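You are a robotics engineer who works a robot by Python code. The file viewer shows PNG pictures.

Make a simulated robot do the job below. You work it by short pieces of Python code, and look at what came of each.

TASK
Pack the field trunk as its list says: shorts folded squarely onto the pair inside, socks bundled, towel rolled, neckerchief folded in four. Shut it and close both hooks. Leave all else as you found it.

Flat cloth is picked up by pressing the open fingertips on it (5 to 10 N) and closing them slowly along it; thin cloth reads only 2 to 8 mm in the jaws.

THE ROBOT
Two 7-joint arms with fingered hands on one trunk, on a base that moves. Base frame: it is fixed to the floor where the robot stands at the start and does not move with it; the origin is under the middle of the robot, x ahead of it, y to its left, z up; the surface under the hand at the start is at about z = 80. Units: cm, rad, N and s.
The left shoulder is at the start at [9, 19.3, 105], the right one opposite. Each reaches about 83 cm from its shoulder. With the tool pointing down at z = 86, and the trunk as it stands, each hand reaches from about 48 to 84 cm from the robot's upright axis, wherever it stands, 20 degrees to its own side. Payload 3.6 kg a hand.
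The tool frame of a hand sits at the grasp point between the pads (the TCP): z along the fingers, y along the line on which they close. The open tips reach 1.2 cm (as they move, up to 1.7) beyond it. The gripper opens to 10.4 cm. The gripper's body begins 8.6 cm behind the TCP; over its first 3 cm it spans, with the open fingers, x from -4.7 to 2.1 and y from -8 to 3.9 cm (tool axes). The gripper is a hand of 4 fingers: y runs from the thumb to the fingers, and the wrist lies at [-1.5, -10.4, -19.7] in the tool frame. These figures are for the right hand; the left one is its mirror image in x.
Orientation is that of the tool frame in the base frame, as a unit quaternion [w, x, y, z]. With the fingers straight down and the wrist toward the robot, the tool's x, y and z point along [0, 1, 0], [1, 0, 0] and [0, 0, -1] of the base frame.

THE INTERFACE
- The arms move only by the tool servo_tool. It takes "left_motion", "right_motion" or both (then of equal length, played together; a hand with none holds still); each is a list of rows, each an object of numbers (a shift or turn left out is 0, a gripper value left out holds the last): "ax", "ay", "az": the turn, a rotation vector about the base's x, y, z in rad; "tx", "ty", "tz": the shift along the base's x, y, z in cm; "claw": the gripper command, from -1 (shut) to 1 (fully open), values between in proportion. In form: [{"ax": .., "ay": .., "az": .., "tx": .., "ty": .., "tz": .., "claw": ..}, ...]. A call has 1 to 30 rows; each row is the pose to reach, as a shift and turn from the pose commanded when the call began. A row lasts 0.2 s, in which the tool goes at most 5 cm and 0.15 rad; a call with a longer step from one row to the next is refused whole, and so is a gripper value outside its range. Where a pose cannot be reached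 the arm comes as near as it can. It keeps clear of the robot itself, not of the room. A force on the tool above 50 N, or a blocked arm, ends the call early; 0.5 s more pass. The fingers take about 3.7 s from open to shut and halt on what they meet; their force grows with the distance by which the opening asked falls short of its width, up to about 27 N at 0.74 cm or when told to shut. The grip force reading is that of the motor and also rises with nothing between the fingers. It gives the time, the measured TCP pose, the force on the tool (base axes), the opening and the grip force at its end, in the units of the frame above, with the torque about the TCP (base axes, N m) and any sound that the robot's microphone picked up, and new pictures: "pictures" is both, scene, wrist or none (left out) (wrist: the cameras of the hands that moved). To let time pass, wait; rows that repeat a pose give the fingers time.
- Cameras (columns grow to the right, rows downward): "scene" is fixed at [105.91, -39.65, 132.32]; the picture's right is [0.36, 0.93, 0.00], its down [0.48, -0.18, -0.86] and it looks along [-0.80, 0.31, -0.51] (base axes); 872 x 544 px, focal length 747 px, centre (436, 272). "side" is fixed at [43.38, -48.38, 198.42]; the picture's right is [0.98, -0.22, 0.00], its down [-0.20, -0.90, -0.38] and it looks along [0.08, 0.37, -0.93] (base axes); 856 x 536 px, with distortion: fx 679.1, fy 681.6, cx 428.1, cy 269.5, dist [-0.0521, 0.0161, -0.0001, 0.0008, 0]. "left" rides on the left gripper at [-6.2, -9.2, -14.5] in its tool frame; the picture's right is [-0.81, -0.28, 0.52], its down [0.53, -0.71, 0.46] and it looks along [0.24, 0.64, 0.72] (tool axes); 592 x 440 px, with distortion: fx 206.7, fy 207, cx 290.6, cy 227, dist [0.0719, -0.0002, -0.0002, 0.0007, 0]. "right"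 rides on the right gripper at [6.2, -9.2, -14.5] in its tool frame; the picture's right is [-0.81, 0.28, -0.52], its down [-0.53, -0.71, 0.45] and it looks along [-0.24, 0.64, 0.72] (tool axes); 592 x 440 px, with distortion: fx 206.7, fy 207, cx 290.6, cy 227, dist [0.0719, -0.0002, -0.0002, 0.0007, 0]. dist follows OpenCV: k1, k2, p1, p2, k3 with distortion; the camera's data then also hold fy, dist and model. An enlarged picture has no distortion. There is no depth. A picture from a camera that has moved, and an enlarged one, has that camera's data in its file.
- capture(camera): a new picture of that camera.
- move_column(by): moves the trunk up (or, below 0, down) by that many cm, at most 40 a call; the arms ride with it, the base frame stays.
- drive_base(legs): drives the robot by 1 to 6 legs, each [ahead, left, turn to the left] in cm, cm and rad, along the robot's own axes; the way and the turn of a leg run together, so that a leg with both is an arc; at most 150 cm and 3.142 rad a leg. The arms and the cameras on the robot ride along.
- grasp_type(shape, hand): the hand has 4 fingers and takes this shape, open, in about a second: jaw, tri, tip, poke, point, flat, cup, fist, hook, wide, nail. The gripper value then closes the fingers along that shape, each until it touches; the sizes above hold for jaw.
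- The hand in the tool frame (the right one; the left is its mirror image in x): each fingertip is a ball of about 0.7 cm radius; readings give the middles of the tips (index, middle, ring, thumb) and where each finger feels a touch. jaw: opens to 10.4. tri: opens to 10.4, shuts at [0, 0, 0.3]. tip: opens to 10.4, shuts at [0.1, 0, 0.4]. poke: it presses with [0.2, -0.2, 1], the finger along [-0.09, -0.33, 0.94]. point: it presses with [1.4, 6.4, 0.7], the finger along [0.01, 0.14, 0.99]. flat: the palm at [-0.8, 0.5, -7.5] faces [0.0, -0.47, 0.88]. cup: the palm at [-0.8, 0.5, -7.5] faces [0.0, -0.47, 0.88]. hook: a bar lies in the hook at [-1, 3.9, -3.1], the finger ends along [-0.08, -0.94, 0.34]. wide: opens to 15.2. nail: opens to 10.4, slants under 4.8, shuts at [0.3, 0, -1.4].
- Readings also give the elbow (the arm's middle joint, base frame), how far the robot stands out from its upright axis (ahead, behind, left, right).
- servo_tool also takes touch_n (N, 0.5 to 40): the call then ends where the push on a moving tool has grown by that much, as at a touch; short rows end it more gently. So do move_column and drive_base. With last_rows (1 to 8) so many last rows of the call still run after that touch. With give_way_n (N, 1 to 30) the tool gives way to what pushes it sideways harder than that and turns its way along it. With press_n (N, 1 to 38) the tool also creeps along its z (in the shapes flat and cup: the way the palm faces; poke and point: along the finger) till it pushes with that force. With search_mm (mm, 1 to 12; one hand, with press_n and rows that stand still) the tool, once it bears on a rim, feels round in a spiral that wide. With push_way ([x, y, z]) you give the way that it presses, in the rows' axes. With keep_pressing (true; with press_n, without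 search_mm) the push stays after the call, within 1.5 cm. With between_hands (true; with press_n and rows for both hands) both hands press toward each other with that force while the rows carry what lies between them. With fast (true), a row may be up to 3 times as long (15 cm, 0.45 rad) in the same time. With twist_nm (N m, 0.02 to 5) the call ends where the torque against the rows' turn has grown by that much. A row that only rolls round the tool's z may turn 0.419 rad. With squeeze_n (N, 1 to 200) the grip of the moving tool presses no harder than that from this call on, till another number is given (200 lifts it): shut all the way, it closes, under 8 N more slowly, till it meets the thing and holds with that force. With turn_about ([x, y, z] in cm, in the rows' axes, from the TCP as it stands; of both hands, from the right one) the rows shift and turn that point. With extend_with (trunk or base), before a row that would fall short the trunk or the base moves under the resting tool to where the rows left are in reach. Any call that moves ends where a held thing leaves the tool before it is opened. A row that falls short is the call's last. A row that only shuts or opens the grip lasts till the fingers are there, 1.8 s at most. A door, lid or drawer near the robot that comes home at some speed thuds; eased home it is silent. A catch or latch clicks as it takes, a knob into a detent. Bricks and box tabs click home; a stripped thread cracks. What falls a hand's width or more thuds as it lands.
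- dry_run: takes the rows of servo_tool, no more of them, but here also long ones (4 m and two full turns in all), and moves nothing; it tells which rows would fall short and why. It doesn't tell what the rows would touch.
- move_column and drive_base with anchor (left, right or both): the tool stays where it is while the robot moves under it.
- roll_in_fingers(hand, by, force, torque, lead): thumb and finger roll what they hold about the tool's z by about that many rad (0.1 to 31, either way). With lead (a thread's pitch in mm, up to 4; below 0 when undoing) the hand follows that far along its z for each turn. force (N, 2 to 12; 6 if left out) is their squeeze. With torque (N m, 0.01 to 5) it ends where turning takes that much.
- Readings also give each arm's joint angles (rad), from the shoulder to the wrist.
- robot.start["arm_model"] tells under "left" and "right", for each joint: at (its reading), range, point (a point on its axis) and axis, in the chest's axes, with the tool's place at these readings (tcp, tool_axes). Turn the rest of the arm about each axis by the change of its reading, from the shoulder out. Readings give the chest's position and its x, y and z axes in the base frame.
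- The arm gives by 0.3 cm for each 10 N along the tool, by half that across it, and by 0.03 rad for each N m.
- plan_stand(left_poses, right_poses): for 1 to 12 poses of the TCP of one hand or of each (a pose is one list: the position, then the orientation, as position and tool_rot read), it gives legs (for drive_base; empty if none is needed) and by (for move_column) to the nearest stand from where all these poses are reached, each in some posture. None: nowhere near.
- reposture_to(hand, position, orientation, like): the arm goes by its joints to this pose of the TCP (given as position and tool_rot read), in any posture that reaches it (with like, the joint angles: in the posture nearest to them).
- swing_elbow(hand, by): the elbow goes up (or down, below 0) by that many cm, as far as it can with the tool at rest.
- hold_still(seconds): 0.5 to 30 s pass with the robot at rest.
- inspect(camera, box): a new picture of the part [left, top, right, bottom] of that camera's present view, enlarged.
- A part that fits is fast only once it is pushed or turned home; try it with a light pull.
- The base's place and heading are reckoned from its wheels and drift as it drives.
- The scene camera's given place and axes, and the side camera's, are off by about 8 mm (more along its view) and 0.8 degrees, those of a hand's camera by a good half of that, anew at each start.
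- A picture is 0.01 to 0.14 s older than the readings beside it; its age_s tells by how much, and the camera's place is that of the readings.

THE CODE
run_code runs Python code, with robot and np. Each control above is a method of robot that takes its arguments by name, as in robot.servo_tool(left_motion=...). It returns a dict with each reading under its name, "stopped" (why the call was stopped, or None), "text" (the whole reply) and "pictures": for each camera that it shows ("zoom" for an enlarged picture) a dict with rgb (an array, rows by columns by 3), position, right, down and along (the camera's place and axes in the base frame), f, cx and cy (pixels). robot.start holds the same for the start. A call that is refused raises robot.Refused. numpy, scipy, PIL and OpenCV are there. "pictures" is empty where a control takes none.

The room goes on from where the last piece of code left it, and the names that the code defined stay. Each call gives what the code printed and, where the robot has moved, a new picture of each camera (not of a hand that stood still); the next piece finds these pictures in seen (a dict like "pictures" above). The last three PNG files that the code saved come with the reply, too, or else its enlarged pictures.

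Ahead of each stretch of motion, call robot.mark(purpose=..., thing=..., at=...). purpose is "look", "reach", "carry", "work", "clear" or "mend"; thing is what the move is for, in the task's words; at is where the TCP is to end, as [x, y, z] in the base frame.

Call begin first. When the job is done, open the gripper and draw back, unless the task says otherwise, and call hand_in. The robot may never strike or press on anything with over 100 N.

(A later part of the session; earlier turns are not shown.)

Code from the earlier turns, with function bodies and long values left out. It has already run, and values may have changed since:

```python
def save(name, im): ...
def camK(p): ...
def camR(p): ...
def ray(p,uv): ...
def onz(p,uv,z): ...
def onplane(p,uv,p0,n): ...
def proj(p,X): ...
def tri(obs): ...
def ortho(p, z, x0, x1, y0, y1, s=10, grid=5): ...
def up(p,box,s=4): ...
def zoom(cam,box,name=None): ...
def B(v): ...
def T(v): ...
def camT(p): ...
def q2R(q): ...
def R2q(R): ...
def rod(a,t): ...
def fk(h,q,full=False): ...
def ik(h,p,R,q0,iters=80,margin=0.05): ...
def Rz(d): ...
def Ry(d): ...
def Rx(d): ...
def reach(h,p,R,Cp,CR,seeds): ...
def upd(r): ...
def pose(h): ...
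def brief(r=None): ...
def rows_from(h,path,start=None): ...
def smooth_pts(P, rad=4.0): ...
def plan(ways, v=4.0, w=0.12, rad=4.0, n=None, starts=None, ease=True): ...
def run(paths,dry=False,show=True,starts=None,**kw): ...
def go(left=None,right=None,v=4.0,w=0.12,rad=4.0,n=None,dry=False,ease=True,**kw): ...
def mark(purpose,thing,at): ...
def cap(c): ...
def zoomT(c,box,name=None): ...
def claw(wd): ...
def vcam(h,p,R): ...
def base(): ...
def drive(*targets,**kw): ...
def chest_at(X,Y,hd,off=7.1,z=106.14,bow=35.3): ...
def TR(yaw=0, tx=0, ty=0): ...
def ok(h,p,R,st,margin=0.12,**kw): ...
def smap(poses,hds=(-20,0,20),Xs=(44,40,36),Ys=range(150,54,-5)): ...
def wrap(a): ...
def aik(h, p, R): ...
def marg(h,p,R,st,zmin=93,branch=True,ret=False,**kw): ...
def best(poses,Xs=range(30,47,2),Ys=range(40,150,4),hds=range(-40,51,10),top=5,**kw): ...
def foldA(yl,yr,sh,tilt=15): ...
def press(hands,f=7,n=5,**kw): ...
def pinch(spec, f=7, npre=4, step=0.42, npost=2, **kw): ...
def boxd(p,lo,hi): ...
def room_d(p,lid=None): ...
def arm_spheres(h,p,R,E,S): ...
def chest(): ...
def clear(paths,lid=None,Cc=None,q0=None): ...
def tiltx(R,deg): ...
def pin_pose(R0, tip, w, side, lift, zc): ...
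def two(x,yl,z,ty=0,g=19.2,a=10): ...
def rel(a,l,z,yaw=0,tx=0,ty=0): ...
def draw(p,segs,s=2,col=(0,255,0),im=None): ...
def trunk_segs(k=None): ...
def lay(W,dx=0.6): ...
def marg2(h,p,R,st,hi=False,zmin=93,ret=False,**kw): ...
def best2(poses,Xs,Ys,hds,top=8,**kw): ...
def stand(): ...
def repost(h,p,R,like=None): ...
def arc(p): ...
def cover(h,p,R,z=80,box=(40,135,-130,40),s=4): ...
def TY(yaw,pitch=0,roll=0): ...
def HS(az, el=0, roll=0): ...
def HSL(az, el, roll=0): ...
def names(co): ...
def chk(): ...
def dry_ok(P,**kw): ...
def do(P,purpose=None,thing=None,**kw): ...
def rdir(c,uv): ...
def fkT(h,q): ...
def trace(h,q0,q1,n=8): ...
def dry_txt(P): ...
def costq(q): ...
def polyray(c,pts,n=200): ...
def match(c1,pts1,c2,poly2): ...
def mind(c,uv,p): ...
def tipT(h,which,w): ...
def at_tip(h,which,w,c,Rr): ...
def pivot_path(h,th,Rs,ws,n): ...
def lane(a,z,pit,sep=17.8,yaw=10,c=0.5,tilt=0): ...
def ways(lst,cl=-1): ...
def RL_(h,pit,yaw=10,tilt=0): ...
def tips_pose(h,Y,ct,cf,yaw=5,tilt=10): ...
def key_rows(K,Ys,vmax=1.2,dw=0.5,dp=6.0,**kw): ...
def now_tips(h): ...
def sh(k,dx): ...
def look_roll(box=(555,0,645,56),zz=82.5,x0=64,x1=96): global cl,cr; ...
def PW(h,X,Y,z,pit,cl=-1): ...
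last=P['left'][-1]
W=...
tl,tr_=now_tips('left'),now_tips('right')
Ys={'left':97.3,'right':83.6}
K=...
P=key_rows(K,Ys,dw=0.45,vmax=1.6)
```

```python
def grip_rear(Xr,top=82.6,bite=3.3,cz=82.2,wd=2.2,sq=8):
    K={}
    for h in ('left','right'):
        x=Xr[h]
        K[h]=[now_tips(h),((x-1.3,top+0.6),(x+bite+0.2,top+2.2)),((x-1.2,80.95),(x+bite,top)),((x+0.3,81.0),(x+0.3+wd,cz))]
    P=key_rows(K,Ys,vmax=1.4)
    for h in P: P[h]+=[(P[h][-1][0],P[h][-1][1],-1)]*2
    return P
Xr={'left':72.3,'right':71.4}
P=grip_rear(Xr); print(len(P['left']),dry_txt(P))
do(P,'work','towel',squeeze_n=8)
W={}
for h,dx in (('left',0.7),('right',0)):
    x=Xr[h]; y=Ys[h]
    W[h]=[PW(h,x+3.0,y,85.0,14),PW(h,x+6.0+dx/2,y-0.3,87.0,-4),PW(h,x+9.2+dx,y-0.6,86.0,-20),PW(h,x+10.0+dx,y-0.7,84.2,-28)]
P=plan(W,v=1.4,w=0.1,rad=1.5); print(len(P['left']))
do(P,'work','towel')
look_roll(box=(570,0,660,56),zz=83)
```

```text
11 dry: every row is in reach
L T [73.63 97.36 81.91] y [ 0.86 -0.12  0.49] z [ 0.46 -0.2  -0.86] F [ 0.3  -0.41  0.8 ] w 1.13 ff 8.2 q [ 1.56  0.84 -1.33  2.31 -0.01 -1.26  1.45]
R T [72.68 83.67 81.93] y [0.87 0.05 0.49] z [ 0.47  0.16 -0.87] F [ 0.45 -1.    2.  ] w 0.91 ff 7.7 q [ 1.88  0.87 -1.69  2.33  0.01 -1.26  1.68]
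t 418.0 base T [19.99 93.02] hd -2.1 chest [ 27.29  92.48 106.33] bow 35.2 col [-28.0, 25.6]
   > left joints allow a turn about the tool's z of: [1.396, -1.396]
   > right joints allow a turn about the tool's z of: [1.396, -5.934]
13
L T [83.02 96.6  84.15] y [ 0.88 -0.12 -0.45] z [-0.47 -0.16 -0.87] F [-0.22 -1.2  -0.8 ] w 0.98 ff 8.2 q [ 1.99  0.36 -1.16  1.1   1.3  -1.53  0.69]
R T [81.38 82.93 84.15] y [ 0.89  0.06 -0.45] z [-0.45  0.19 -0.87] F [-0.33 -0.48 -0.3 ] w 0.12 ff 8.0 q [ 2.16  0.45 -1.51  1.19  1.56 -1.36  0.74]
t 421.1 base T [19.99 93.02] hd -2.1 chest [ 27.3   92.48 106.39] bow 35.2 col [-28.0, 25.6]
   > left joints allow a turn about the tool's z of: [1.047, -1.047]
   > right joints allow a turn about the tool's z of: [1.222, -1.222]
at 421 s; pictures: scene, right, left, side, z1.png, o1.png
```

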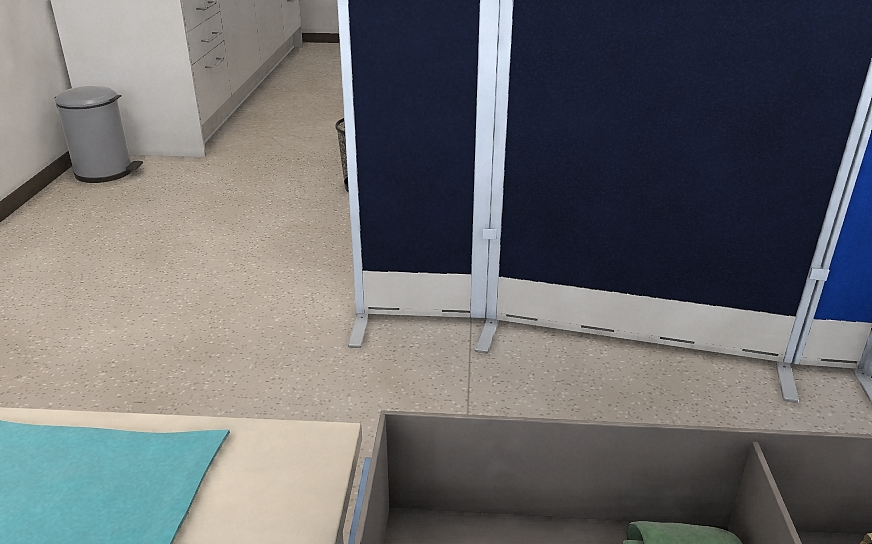

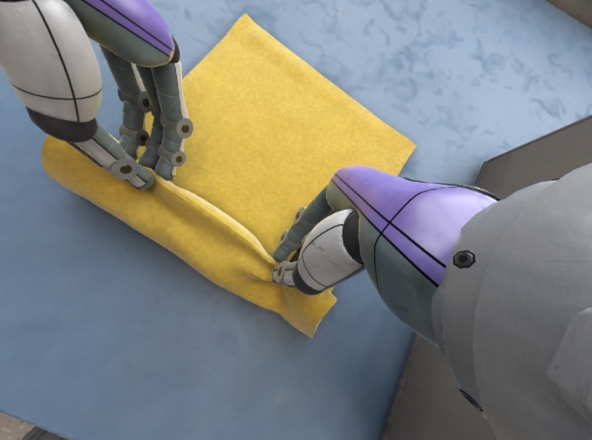

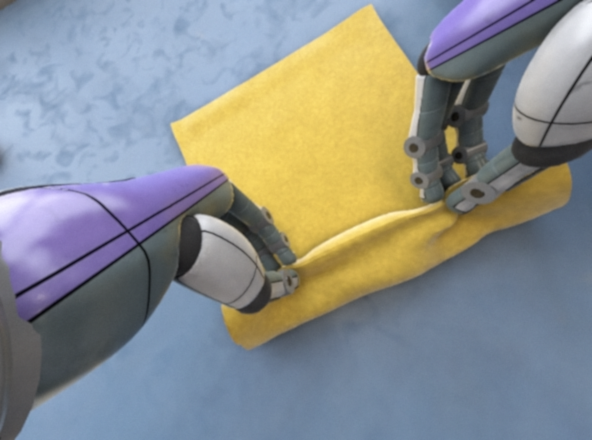

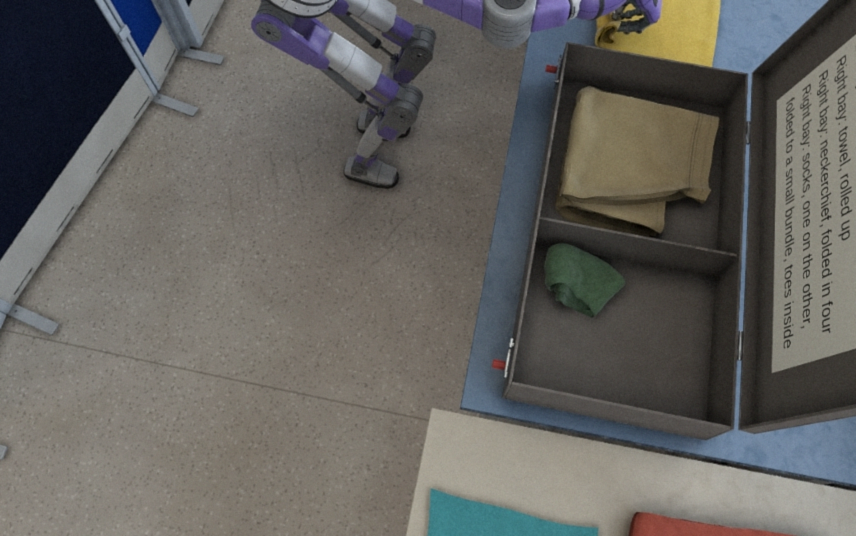

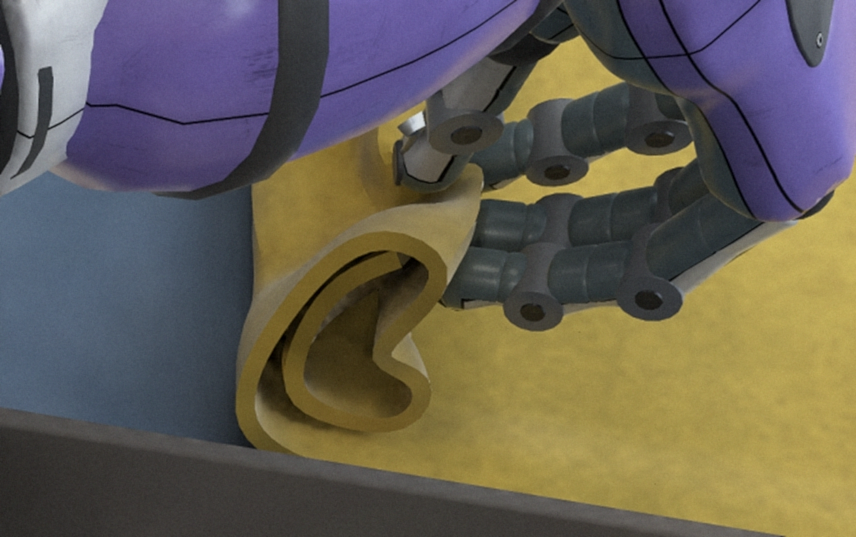

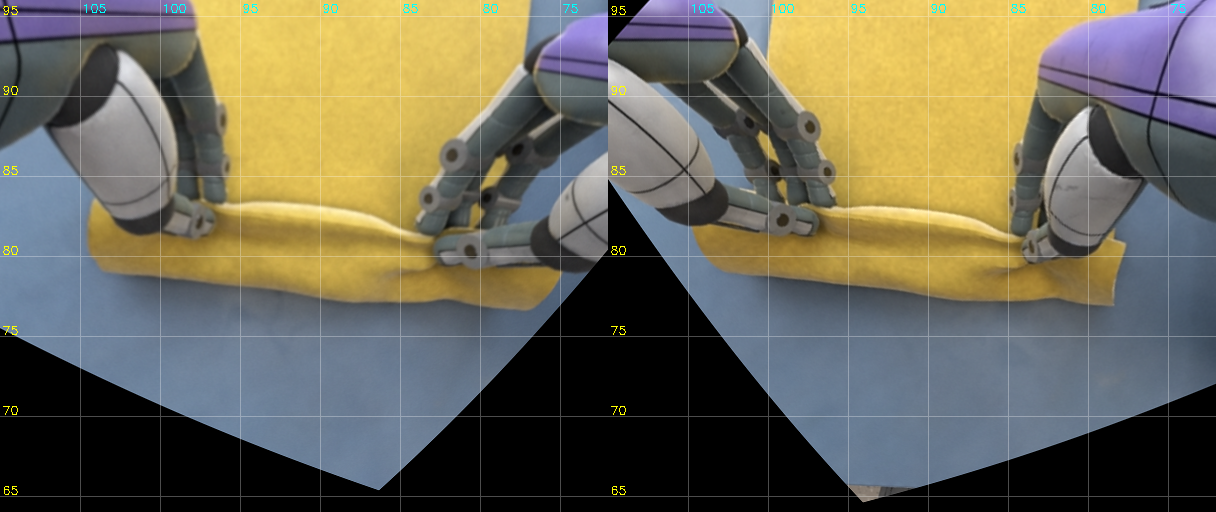

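```python
def release_over(push=1.8,hover=None):
    K={}
    for h in ('left','right'):
        t=now_tips(h); (tx,tz),(fx,fz)=t
        K[h]=[t,((tx+push*0.6,tz),(tx+push*0.6+3.6,tz-1.0)),((tx+push,tz+0.2),(tx+push+5.0,tz+0.3)),((tx+push-0.8,tz+2.6),(tx+push+4.2,tz+3.2))]
        if hover: K[h].append(((hover[h]-1.3,tz+1.8),(hover[h]+3.6,tz+3.6)))
    return key_rows(K,Ys,dw=0.45,vmax=1.5)
Ys={'left':96.8,'right':83.2}
P=release_over(hover={'left':79.6,'right':78.0}); print(len(P['left']),dry_txt(P))
do(P,'work','towel')
look_roll(box=(570,0,660,56),zz=82,x0=70,x1=110)
```

```text
15 dry: every row is in reach
L T [80.61 96.71 87.34] y [ 0.93 -0.11  0.36] z [ 0.33 -0.19 -0.92] F [-0.07 -0.58 -0.3 ] w 3.79 ff 0.0 q [ 1.81  0.73 -1.25  2.05  0.47 -1.23  1.27]
R T [79.07 82.83 87.24] y [0.93 0.04 0.36] z [ 0.35  0.15 -0.93] F [-0.17 -1.07 -0.3 ] w 3.53 ff 0.1 q [ 2.09  0.82 -1.59  2.1   0.5  -1.13  1.48]
t 424.4 base T [19.99 93.02] hd -2.1 chest [ 27.29  92.47 106.34] bow 35.2 col [-28.0, 25.6]
   > left joints allow a turn about the tool's z of: [3.84, -1.92]
   > right joints allow a turn about the tool's z of: [1.92, -0.698]
at 424 s; pictures: scene, right, left, side, z1.png, o1.png
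```

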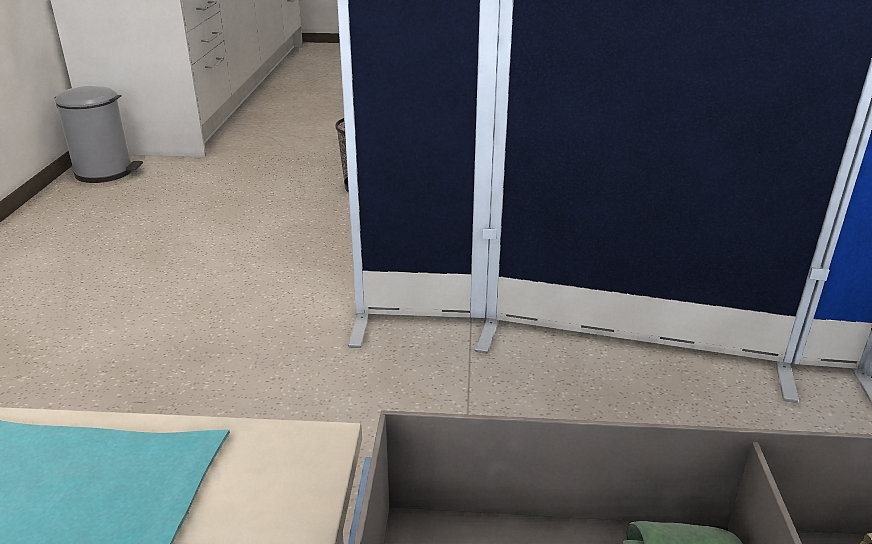

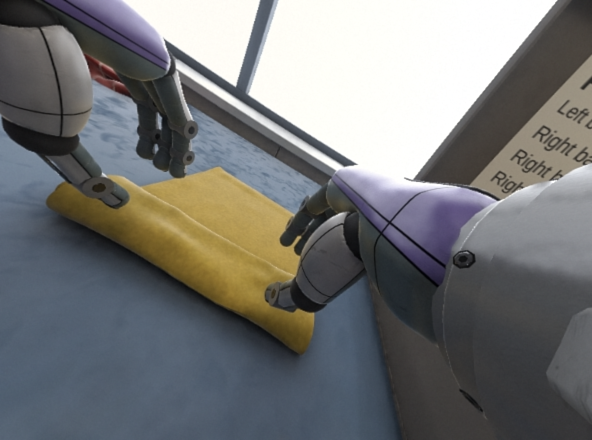

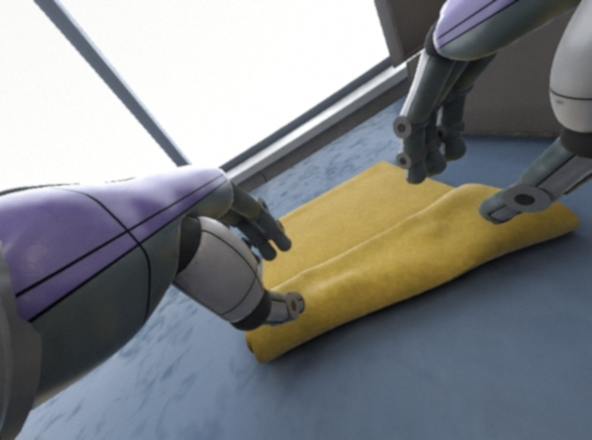

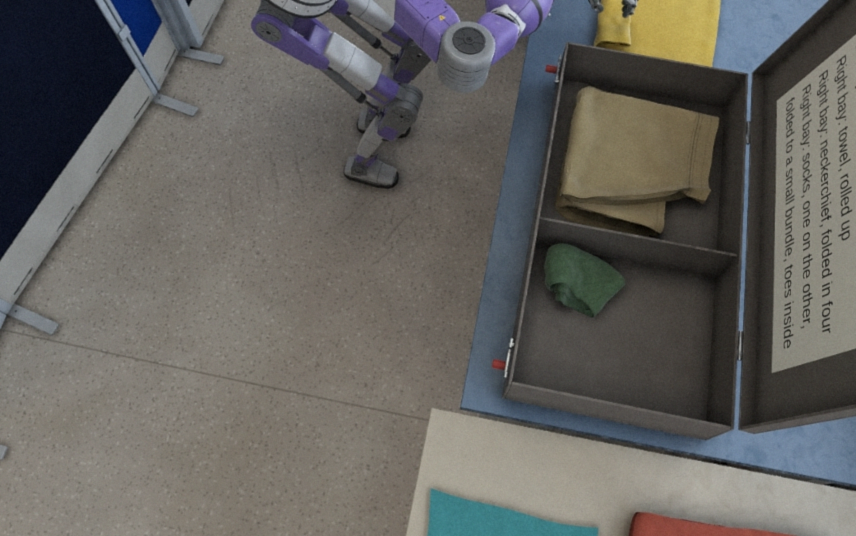

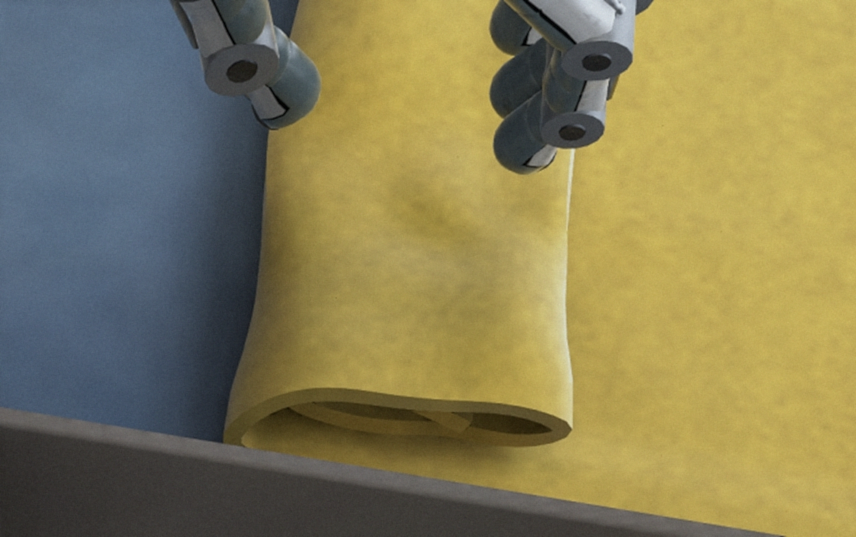

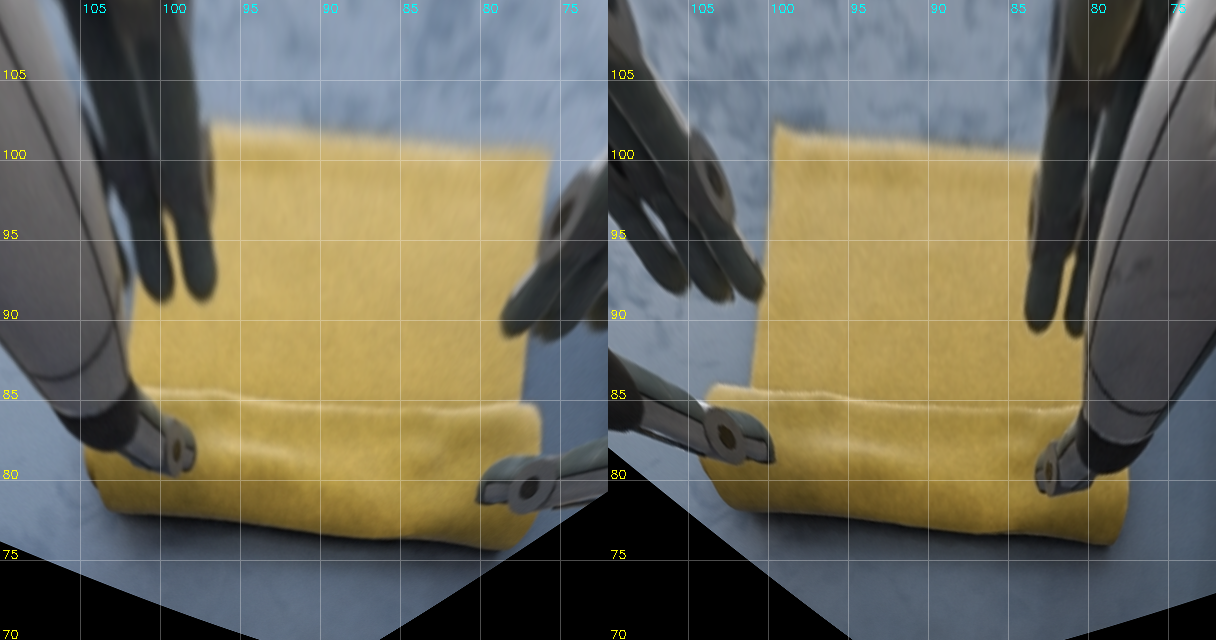

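```python
Xr={'left':77.9,'right':76.4}
Ys={'left':96.6,'right':83.2}
P=grip_rear(Xr,top=83.2,bite=4.4,cz=82.7,wd=2.7); print(len(P['left']),dry_txt(P))
do(P,'work','towel',squeeze_n=8)
W={}
for h,dx in (('left',0.0),('right',0)):
    x=Xr[h]; y=Ys[h]
    W[h]=[PW(h,x+3.2,y-0.3,85.4,14),PW(h,x+6.2,y-0.6,87.2,-6),PW(h,x+8.6,y-0.8,86.0,-24),PW(h,x+9.3,y-0.9,84.3,-34)]
P=plan(W,v=1.4,w=0.1,rad=1.5); print(len(P['left']),dry_txt(P))
do(P,'work','towel')
look_roll(box=(590,0,690,62),zz=83,x0=74,x1=110)
```

```text
14 dry: every row is in reach
L T [79.45 96.43 82.16] y [ 0.83 -0.12  0.54] z [ 0.52 -0.19 -0.83] F [ 0.09 -1.17  1.3 ] w 1.44 ff 8.2 q [ 1.6   0.76 -1.32  2.11 -0.03 -1.13  1.43]
R T [77.98 83.13 82.12] y [0.84 0.05 0.54] z [ 0.53  0.16 -0.83] F [ 0.64 -0.7   0.8 ] w 1.66 ff 8.3 q [ 1.87  0.83 -1.66  2.15 -0.04 -1.12  1.68]
t 428.1 base T [20.   93.03] hd -2.1 chest [ 27.29  92.48 106.4 ] bow 35.2 col [-28.0, 25.6]
   > left joints allow a turn about the tool's z of: [5.934, -1.222]
   > right joints allow a turn about the tool's z of: [1.745, -5.76]
14 dry: every row is in reach
L T [87.15 95.72 84.42] y [ 0.84 -0.12 -0.53] z [-0.54 -0.15 -0.83] F [ 0.15 -2.02 -1.  ] w 0.65 ff 8.0 q [ 2.16 -0.05 -1.19  0.17  1.36 -1.5   0.24]
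R T [85.63 82.34 84.3 ] y [ 0.84  0.06 -0.54] z [-0.54  0.19 -0.82] F [-0.31  0.19 -0.2 ] w 0.48 ff 8.0 q [ 2.18  0.15 -1.5   0.52  1.66 -1.47  0.39]
t 431.5 base T [19.98 93.03] hd -2.1 chest [ 27.28  92.5  106.41] bow 35.2 col [-28.0, 25.6]
   > left joints allow a turn about the tool's z of: [0.175, 0.0]
   > right joints allow a turn about the tool's z of: [0.349, -0.349]
at 432 s; pictures: scene, right, left, side, z1.png, o1.png
```

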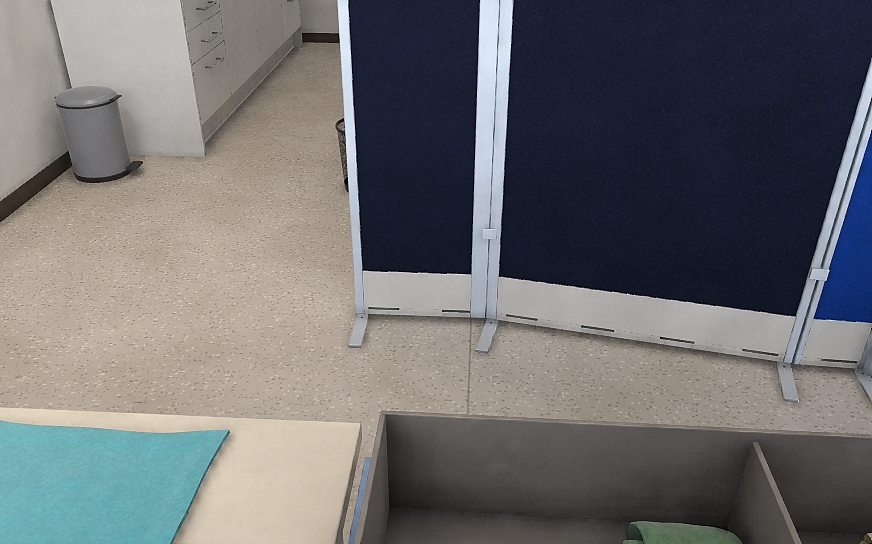

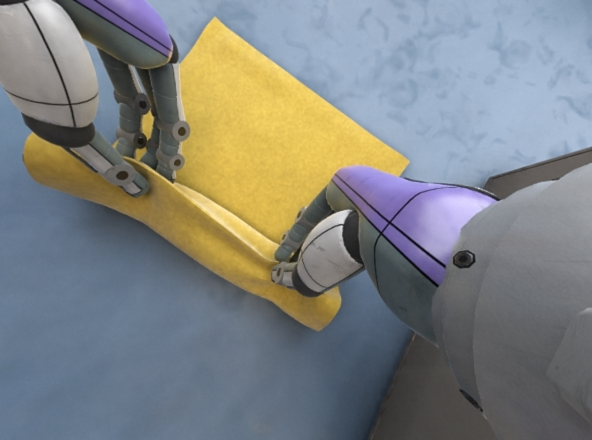

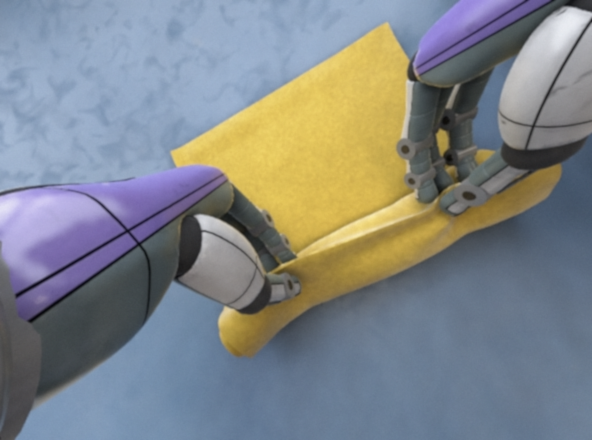

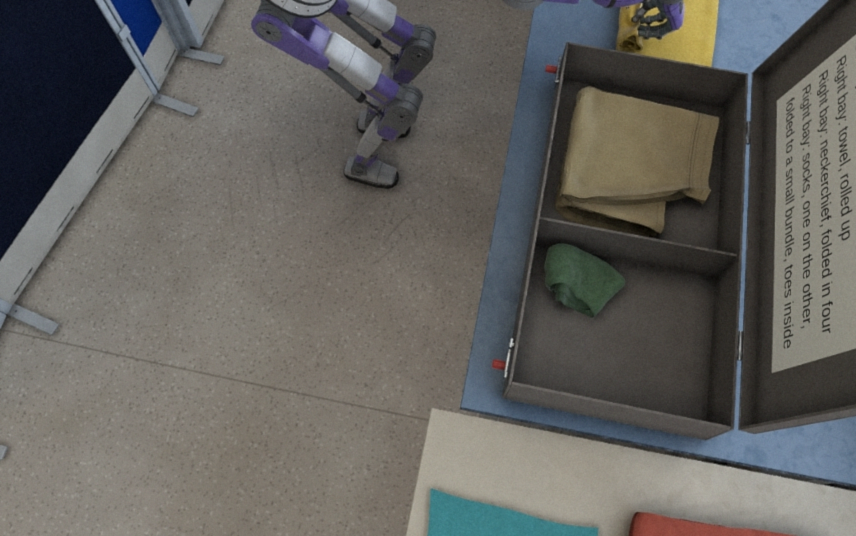

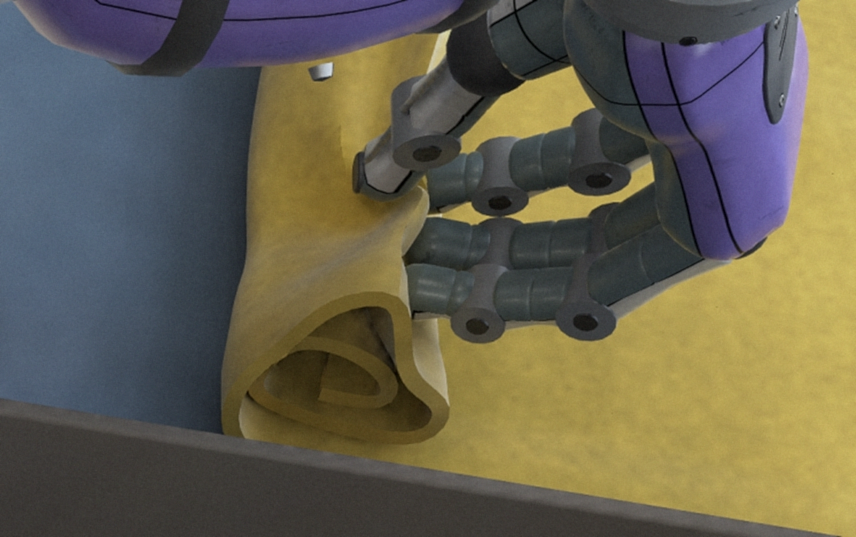

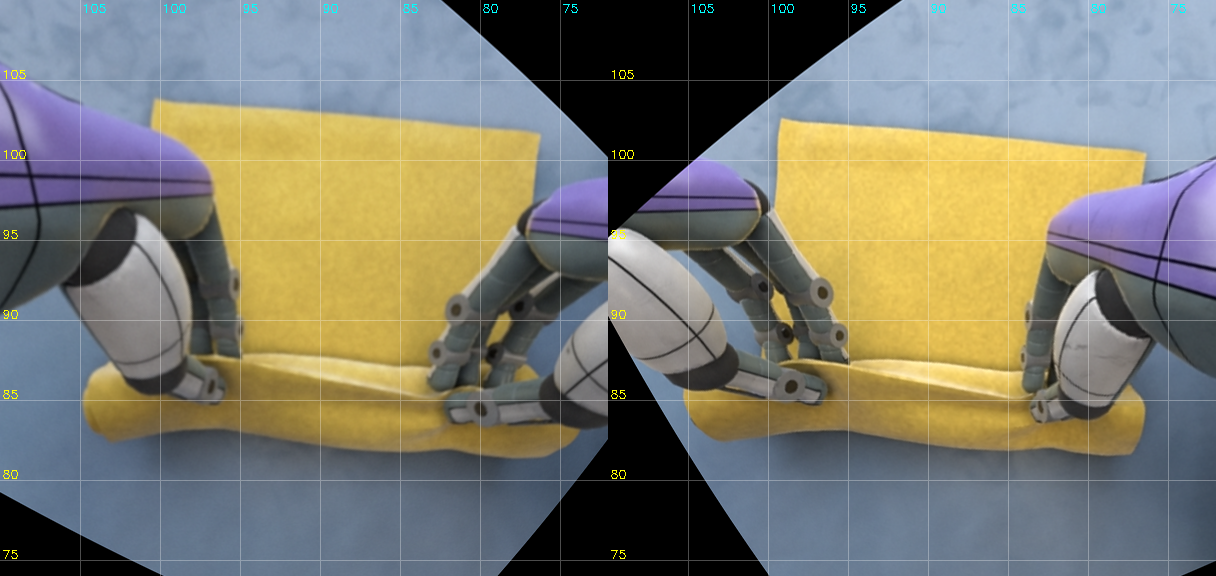

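```python
Ys={'left':96.2,'right':82.9}
def release_over(push=1.8,hover=None,hz=(86.6,88.2)):
    K={}
    for h in ('left','right'):
        t=now_tips(h); (tx,tz),(fx,fz)=t
        K[h]=[t,((tx+push*0.5,tz),(tx+push*0.5+3.2,tz-0.5)),((tx+push,tz+0.2),(tx+push+4.6,tz+0.6)),((tx+push-0.8,tz+2.4),(tx+push+4.0,tz+3.2))]
        if hover: K[h].append(((hover[h]-1.3,hz[0]),(hover[h]+3.6,hz[1])))
    return key_rows(K,Ys,dw=0.45,vmax=1.5)
P=release_over(push=1.2,hover={'left':82.0,'right':80.8},hz=(87.2,88.9)); print(len(P['left']),dry_txt(P))
do(P,'work','towel')
look_roll(box=(590,0,690,62),zz=82,x0=74,x1=110)
```

```text
16 dry: every row is in reach
L T [83.08 95.97 88.36] y [ 0.93 -0.11  0.34] z [ 0.31 -0.18 -0.93] F [-0.02 -0.45 -0.2 ] w 3.43 ff 0.1 q [ 1.89  0.68 -1.27  1.93  0.54 -1.2   1.23]
R T [81.9  82.48 88.39] y [0.94 0.05 0.34] z [ 0.33  0.16 -0.93] F [ 0.21 -1.66 -0.4 ] w 3.67 ff 0.2 q [ 2.17  0.79 -1.63  1.98  0.6  -1.04  1.43]
t 435.2 base T [19.98 93.03] hd -2.1 chest [ 27.3   92.49 106.34] bow 35.2 col [-28.0, 25.6]
   > left joints allow a turn about the tool's z of: [3.491, -2.094]
   > right joints allow a turn about the tool's z of: [2.094, -0.698]
at 435 s; pictures: scene, right, left, side, z1.png, o1.png
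```

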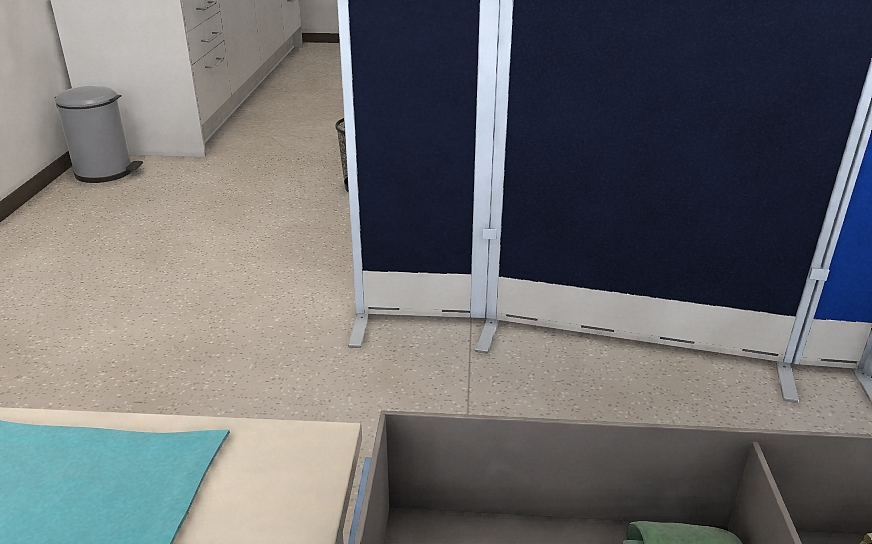

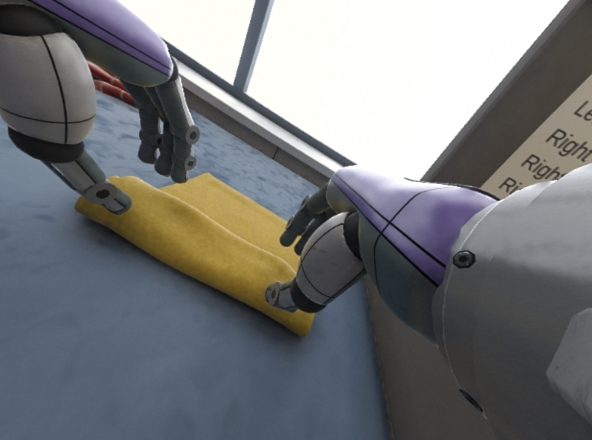

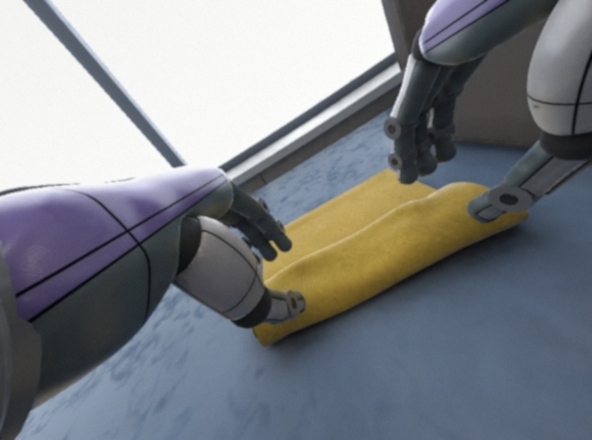

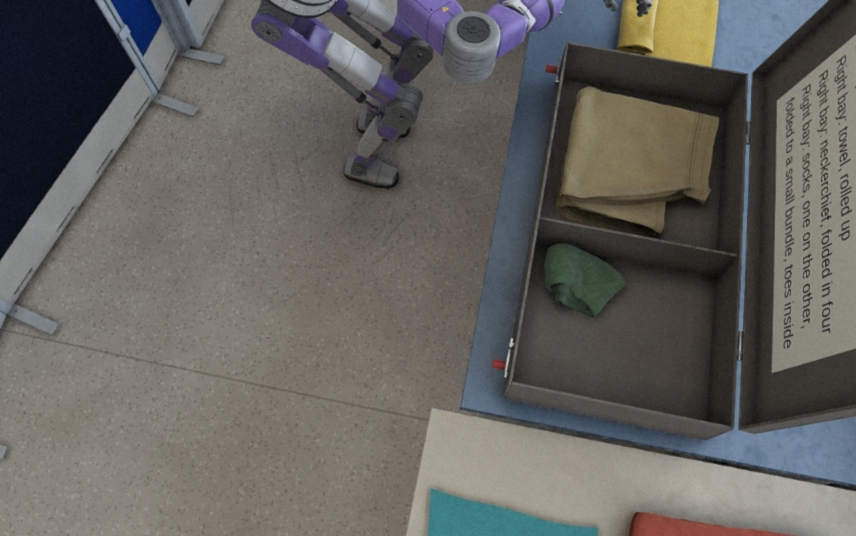

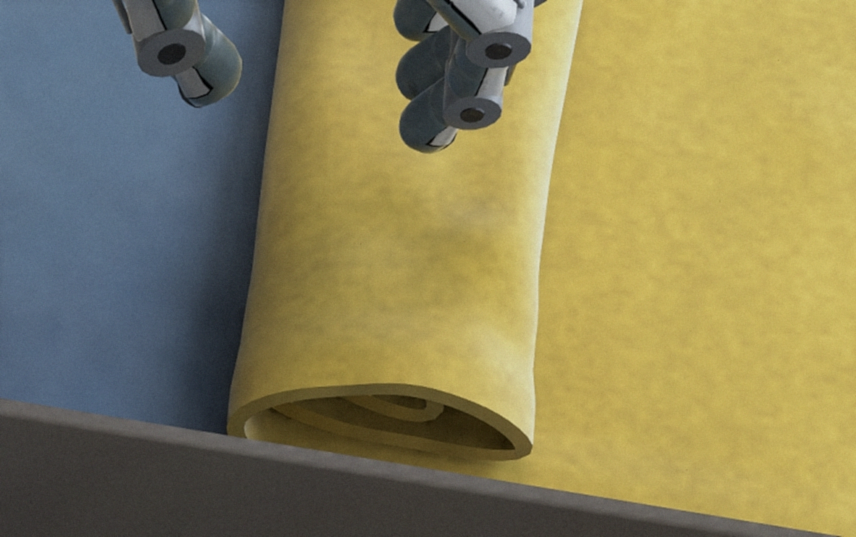

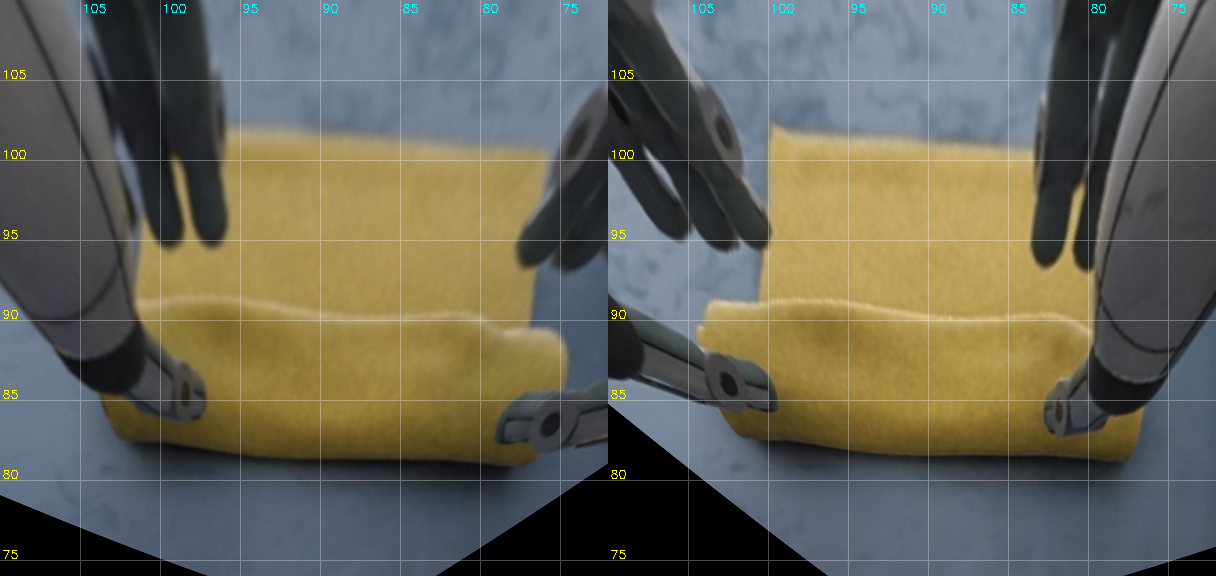

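```python
chk(); b=stand(); mark('reach','towel',pose('right')[0])
drive((b[0]+8.5,b[1]-0.9,b[2]),anchor='both')
Xr={'left':82.1,'right':81.6}
Ys={'left':96.5,'right':83.0}
P=grip_rear(Xr,top=83.8,bite=4.8,cz=83.1,wd=3.0); print(len(P['left']),dry_txt(P))
do(P,'work','towel',squeeze_n=8)
W={}
for h,dx in (('left',0.7),('right',0)):
    x=Xr[h]; y=Ys[h]-0.3
    W[h]=[PW(h,x+3.4,y-0.3,85.8,16),PW(h,x+6.6+dx/2,y-0.6,87.6,-6),PW(h,x+9.4+dx,y-0.8,86.6,-26),PW(h,x+10.3+dx,y-0.9,84.9,-36)]
P=plan(W,v=1.4,w=0.1,rad=1.5); print(len(P['left']),dry_txt(P))
do(P,'work','towel')
look_roll(box=(610,0,720,69),zz=83,x0=78,x1=112)
```

```text
legs [[8.528, -0.584, -0.0]]
L T [83.24 96.01 88.41] y [ 0.93 -0.11  0.34] z [ 0.31 -0.18 -0.93] F [-0.28 -0.35  0.  ] w 3.43 ff 0.0 q [ 1.85  0.8  -1.27  2.28  0.49 -1.38  1.38]
R T [82.09 82.58 88.3 ] y [0.94 0.05 0.34] z [ 0.33  0.16 -0.93] F [ 0.01 -0.98 -0.4 ] w 3.67 ff 0.1 q [ 2.15  0.87 -1.62  2.31  0.52 -1.25  1.57]
t 437.9 base T [28.37 92.09] hd -2.1 chest [ 35.97  91.55 106.34] bow 35.2 col [-28.0, 25.6]
14 dry: every row is in reach
L T [83.75 96.23 82.33] y [ 0.81 -0.11  0.58] z [ 0.55 -0.2  -0.81] F [-0.29 -0.57  0.5 ] w 1.7 ff 8.4 q [ 1.58  0.83 -1.4   2.28 -0.16 -1.23  1.52]
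R T [83.25 82.68 82.33] y [0.81 0.05 0.58] z [ 0.57  0.15 -0.81] F [ 0.45 -1.    0.8 ] w 1.82 ff 7.8 q [ 1.87  0.85 -1.73  2.28 -0.16 -1.25  1.74]
t 441.5 base T [28.38 92.1 ] hd -2.1 chest [ 35.97  91.55 106.39] bow 35.2 col [-28.0, 25.6]
   > left joints allow a turn about the tool's z of: [1.571, -1.571]
   > right joints allow a turn about the tool's z of: [1.047, -5.76]
15 dry: every row is in reach
L T [93.04 95.22 84.87] y [ 0.81 -0.12 -0.57] z [-0.58 -0.16 -0.8 ] F [ 0.18 -1.13 -0.7 ] w 0.89 ff 8.0 q [ 2.09  0.17 -1.2   0.67  1.4  -1.59  0.5 ]
R T [91.9  81.77 84.82] y [ 0.82  0.06 -0.57] z [-0.57  0.2  -0.8 ] F [-0.7  -0.64 -0.5 ] w 1.1 ff 8.1 q [ 2.19  0.28 -1.52  0.79  1.69 -1.48  0.54]
t 445.0 base T [28.38 92.1 ] hd -2.1 chest [ 35.97  91.54 106.42] bow 35.2 col [-28.0, 25.6]
   > left joints allow a turn about the tool's z of: [0.524, -0.524]
   > right joints allow a turn about the tool's z of: [0.698, -0.698]
at 445 s; pictures: scene, right, left, side, z1.png, o1.png
```

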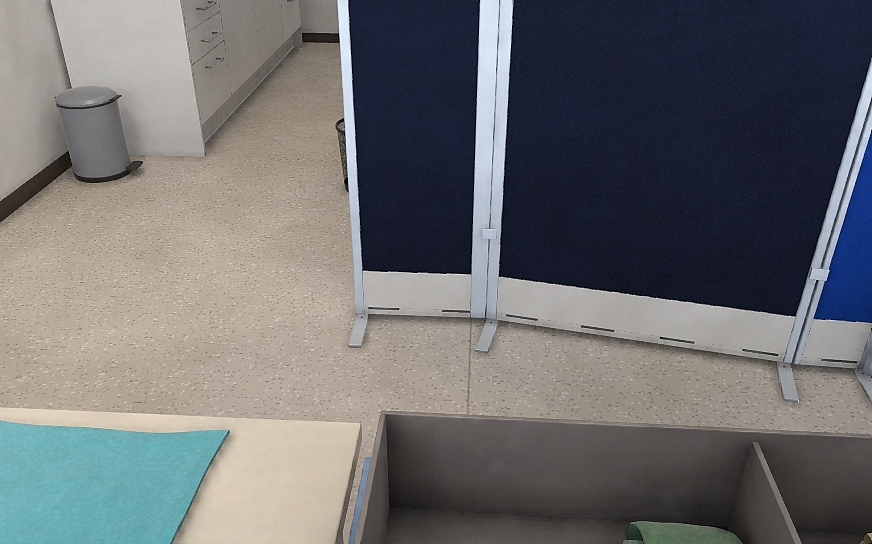

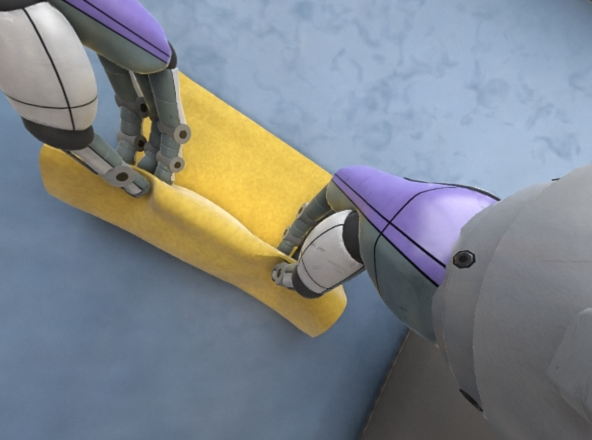

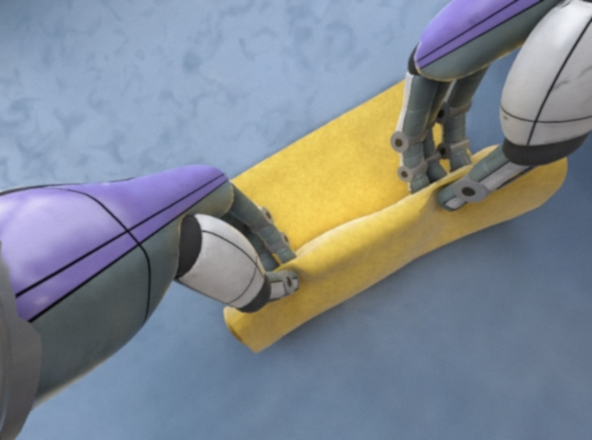

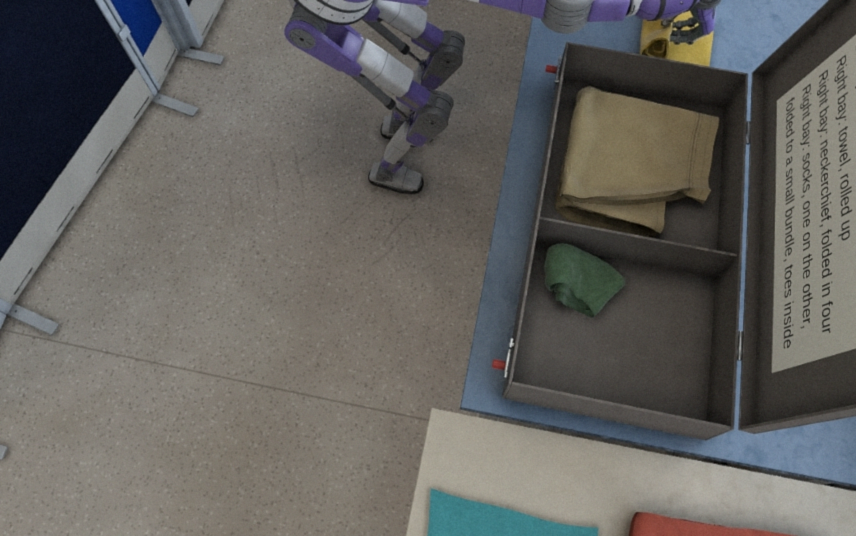

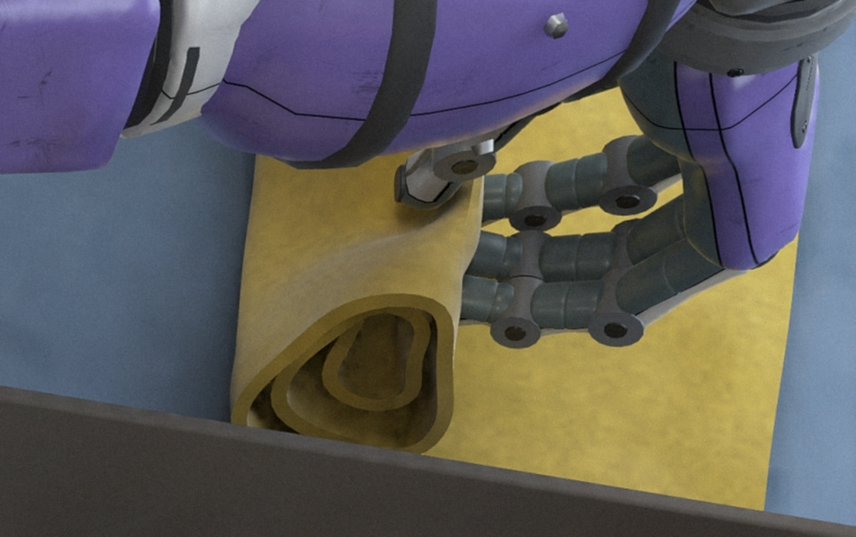

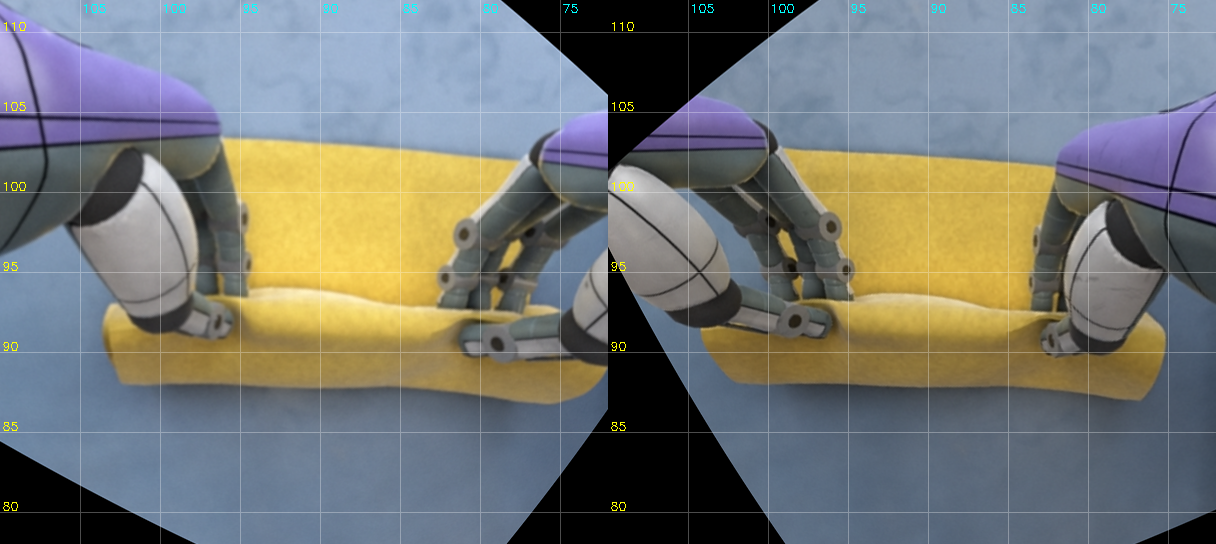

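```python
Ys={'left':95.9,'right':82.4}
P=release_over(push=1.2,hover={'left':88.2,'right':87.2},hz=(87.6,89.4)); print(len(P['left']),dry_txt(P))
do(P,'work','towel')
b=stand(); drive((b[0]+6.5,b[1]-0.6,b[2]),anchor='both')
look_roll(box=(615,0,725,69),zz=82,x0=78,x1=112)
```

```text
16 dry: every row is in reach
L T [89.36 95.47 88.86] y [ 0.93 -0.12  0.36] z [ 0.33 -0.18 -0.92] F [-0.2  -0.53  0.1 ] w 3.72 ff 0.1 q [ 1.89  0.73 -1.28  2.05  0.51 -1.24  1.28]
R T [88.27 81.81 88.92] y [0.93 0.05 0.35] z [ 0.34  0.16 -0.93] F [-0.37 -1.37 -0.2 ] w 3.7 ff 0.1 q [ 2.19  0.82 -1.64  2.08  0.56 -1.09  1.49]
t 448.7 base T [28.38 92.1 ] hd -2.1 chest [ 35.97  91.55 106.42] bow 35.2 col [-28.0, 25.6]
   > left joints allow a turn about the tool's z of: [3.84, -1.92]
   > right joints allow a turn about the tool's z of: [1.92, -0.698]
legs [[6.518, -0.358, -0.0]]
L T [89.17 95.35 88.8 ] y [ 0.93 -0.12  0.36] z [ 0.33 -0.19 -0.92] F [-0.1  -0.26  0.1 ] w 3.72 ff 0.1 q [ 1.86  0.81 -1.29  2.3   0.48 -1.38  1.39]
R T [88.07 81.7  88.85] y [0.94 0.05 0.35] z [ 0.34  0.16 -0.93] F [ 0.09 -1.17  0.  ] w 3.7 ff 0.1 q [ 2.18  0.88 -1.64  2.33  0.52 -1.26  1.59]
t 450.9 base T [35.   91.07] hd -2.4 chest [ 42.32  90.86 106.33] bow 35.2 col [-28.0, 25.6]
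at 451 s; pictures: scene, right, left, side, z1.png, o1.png
```

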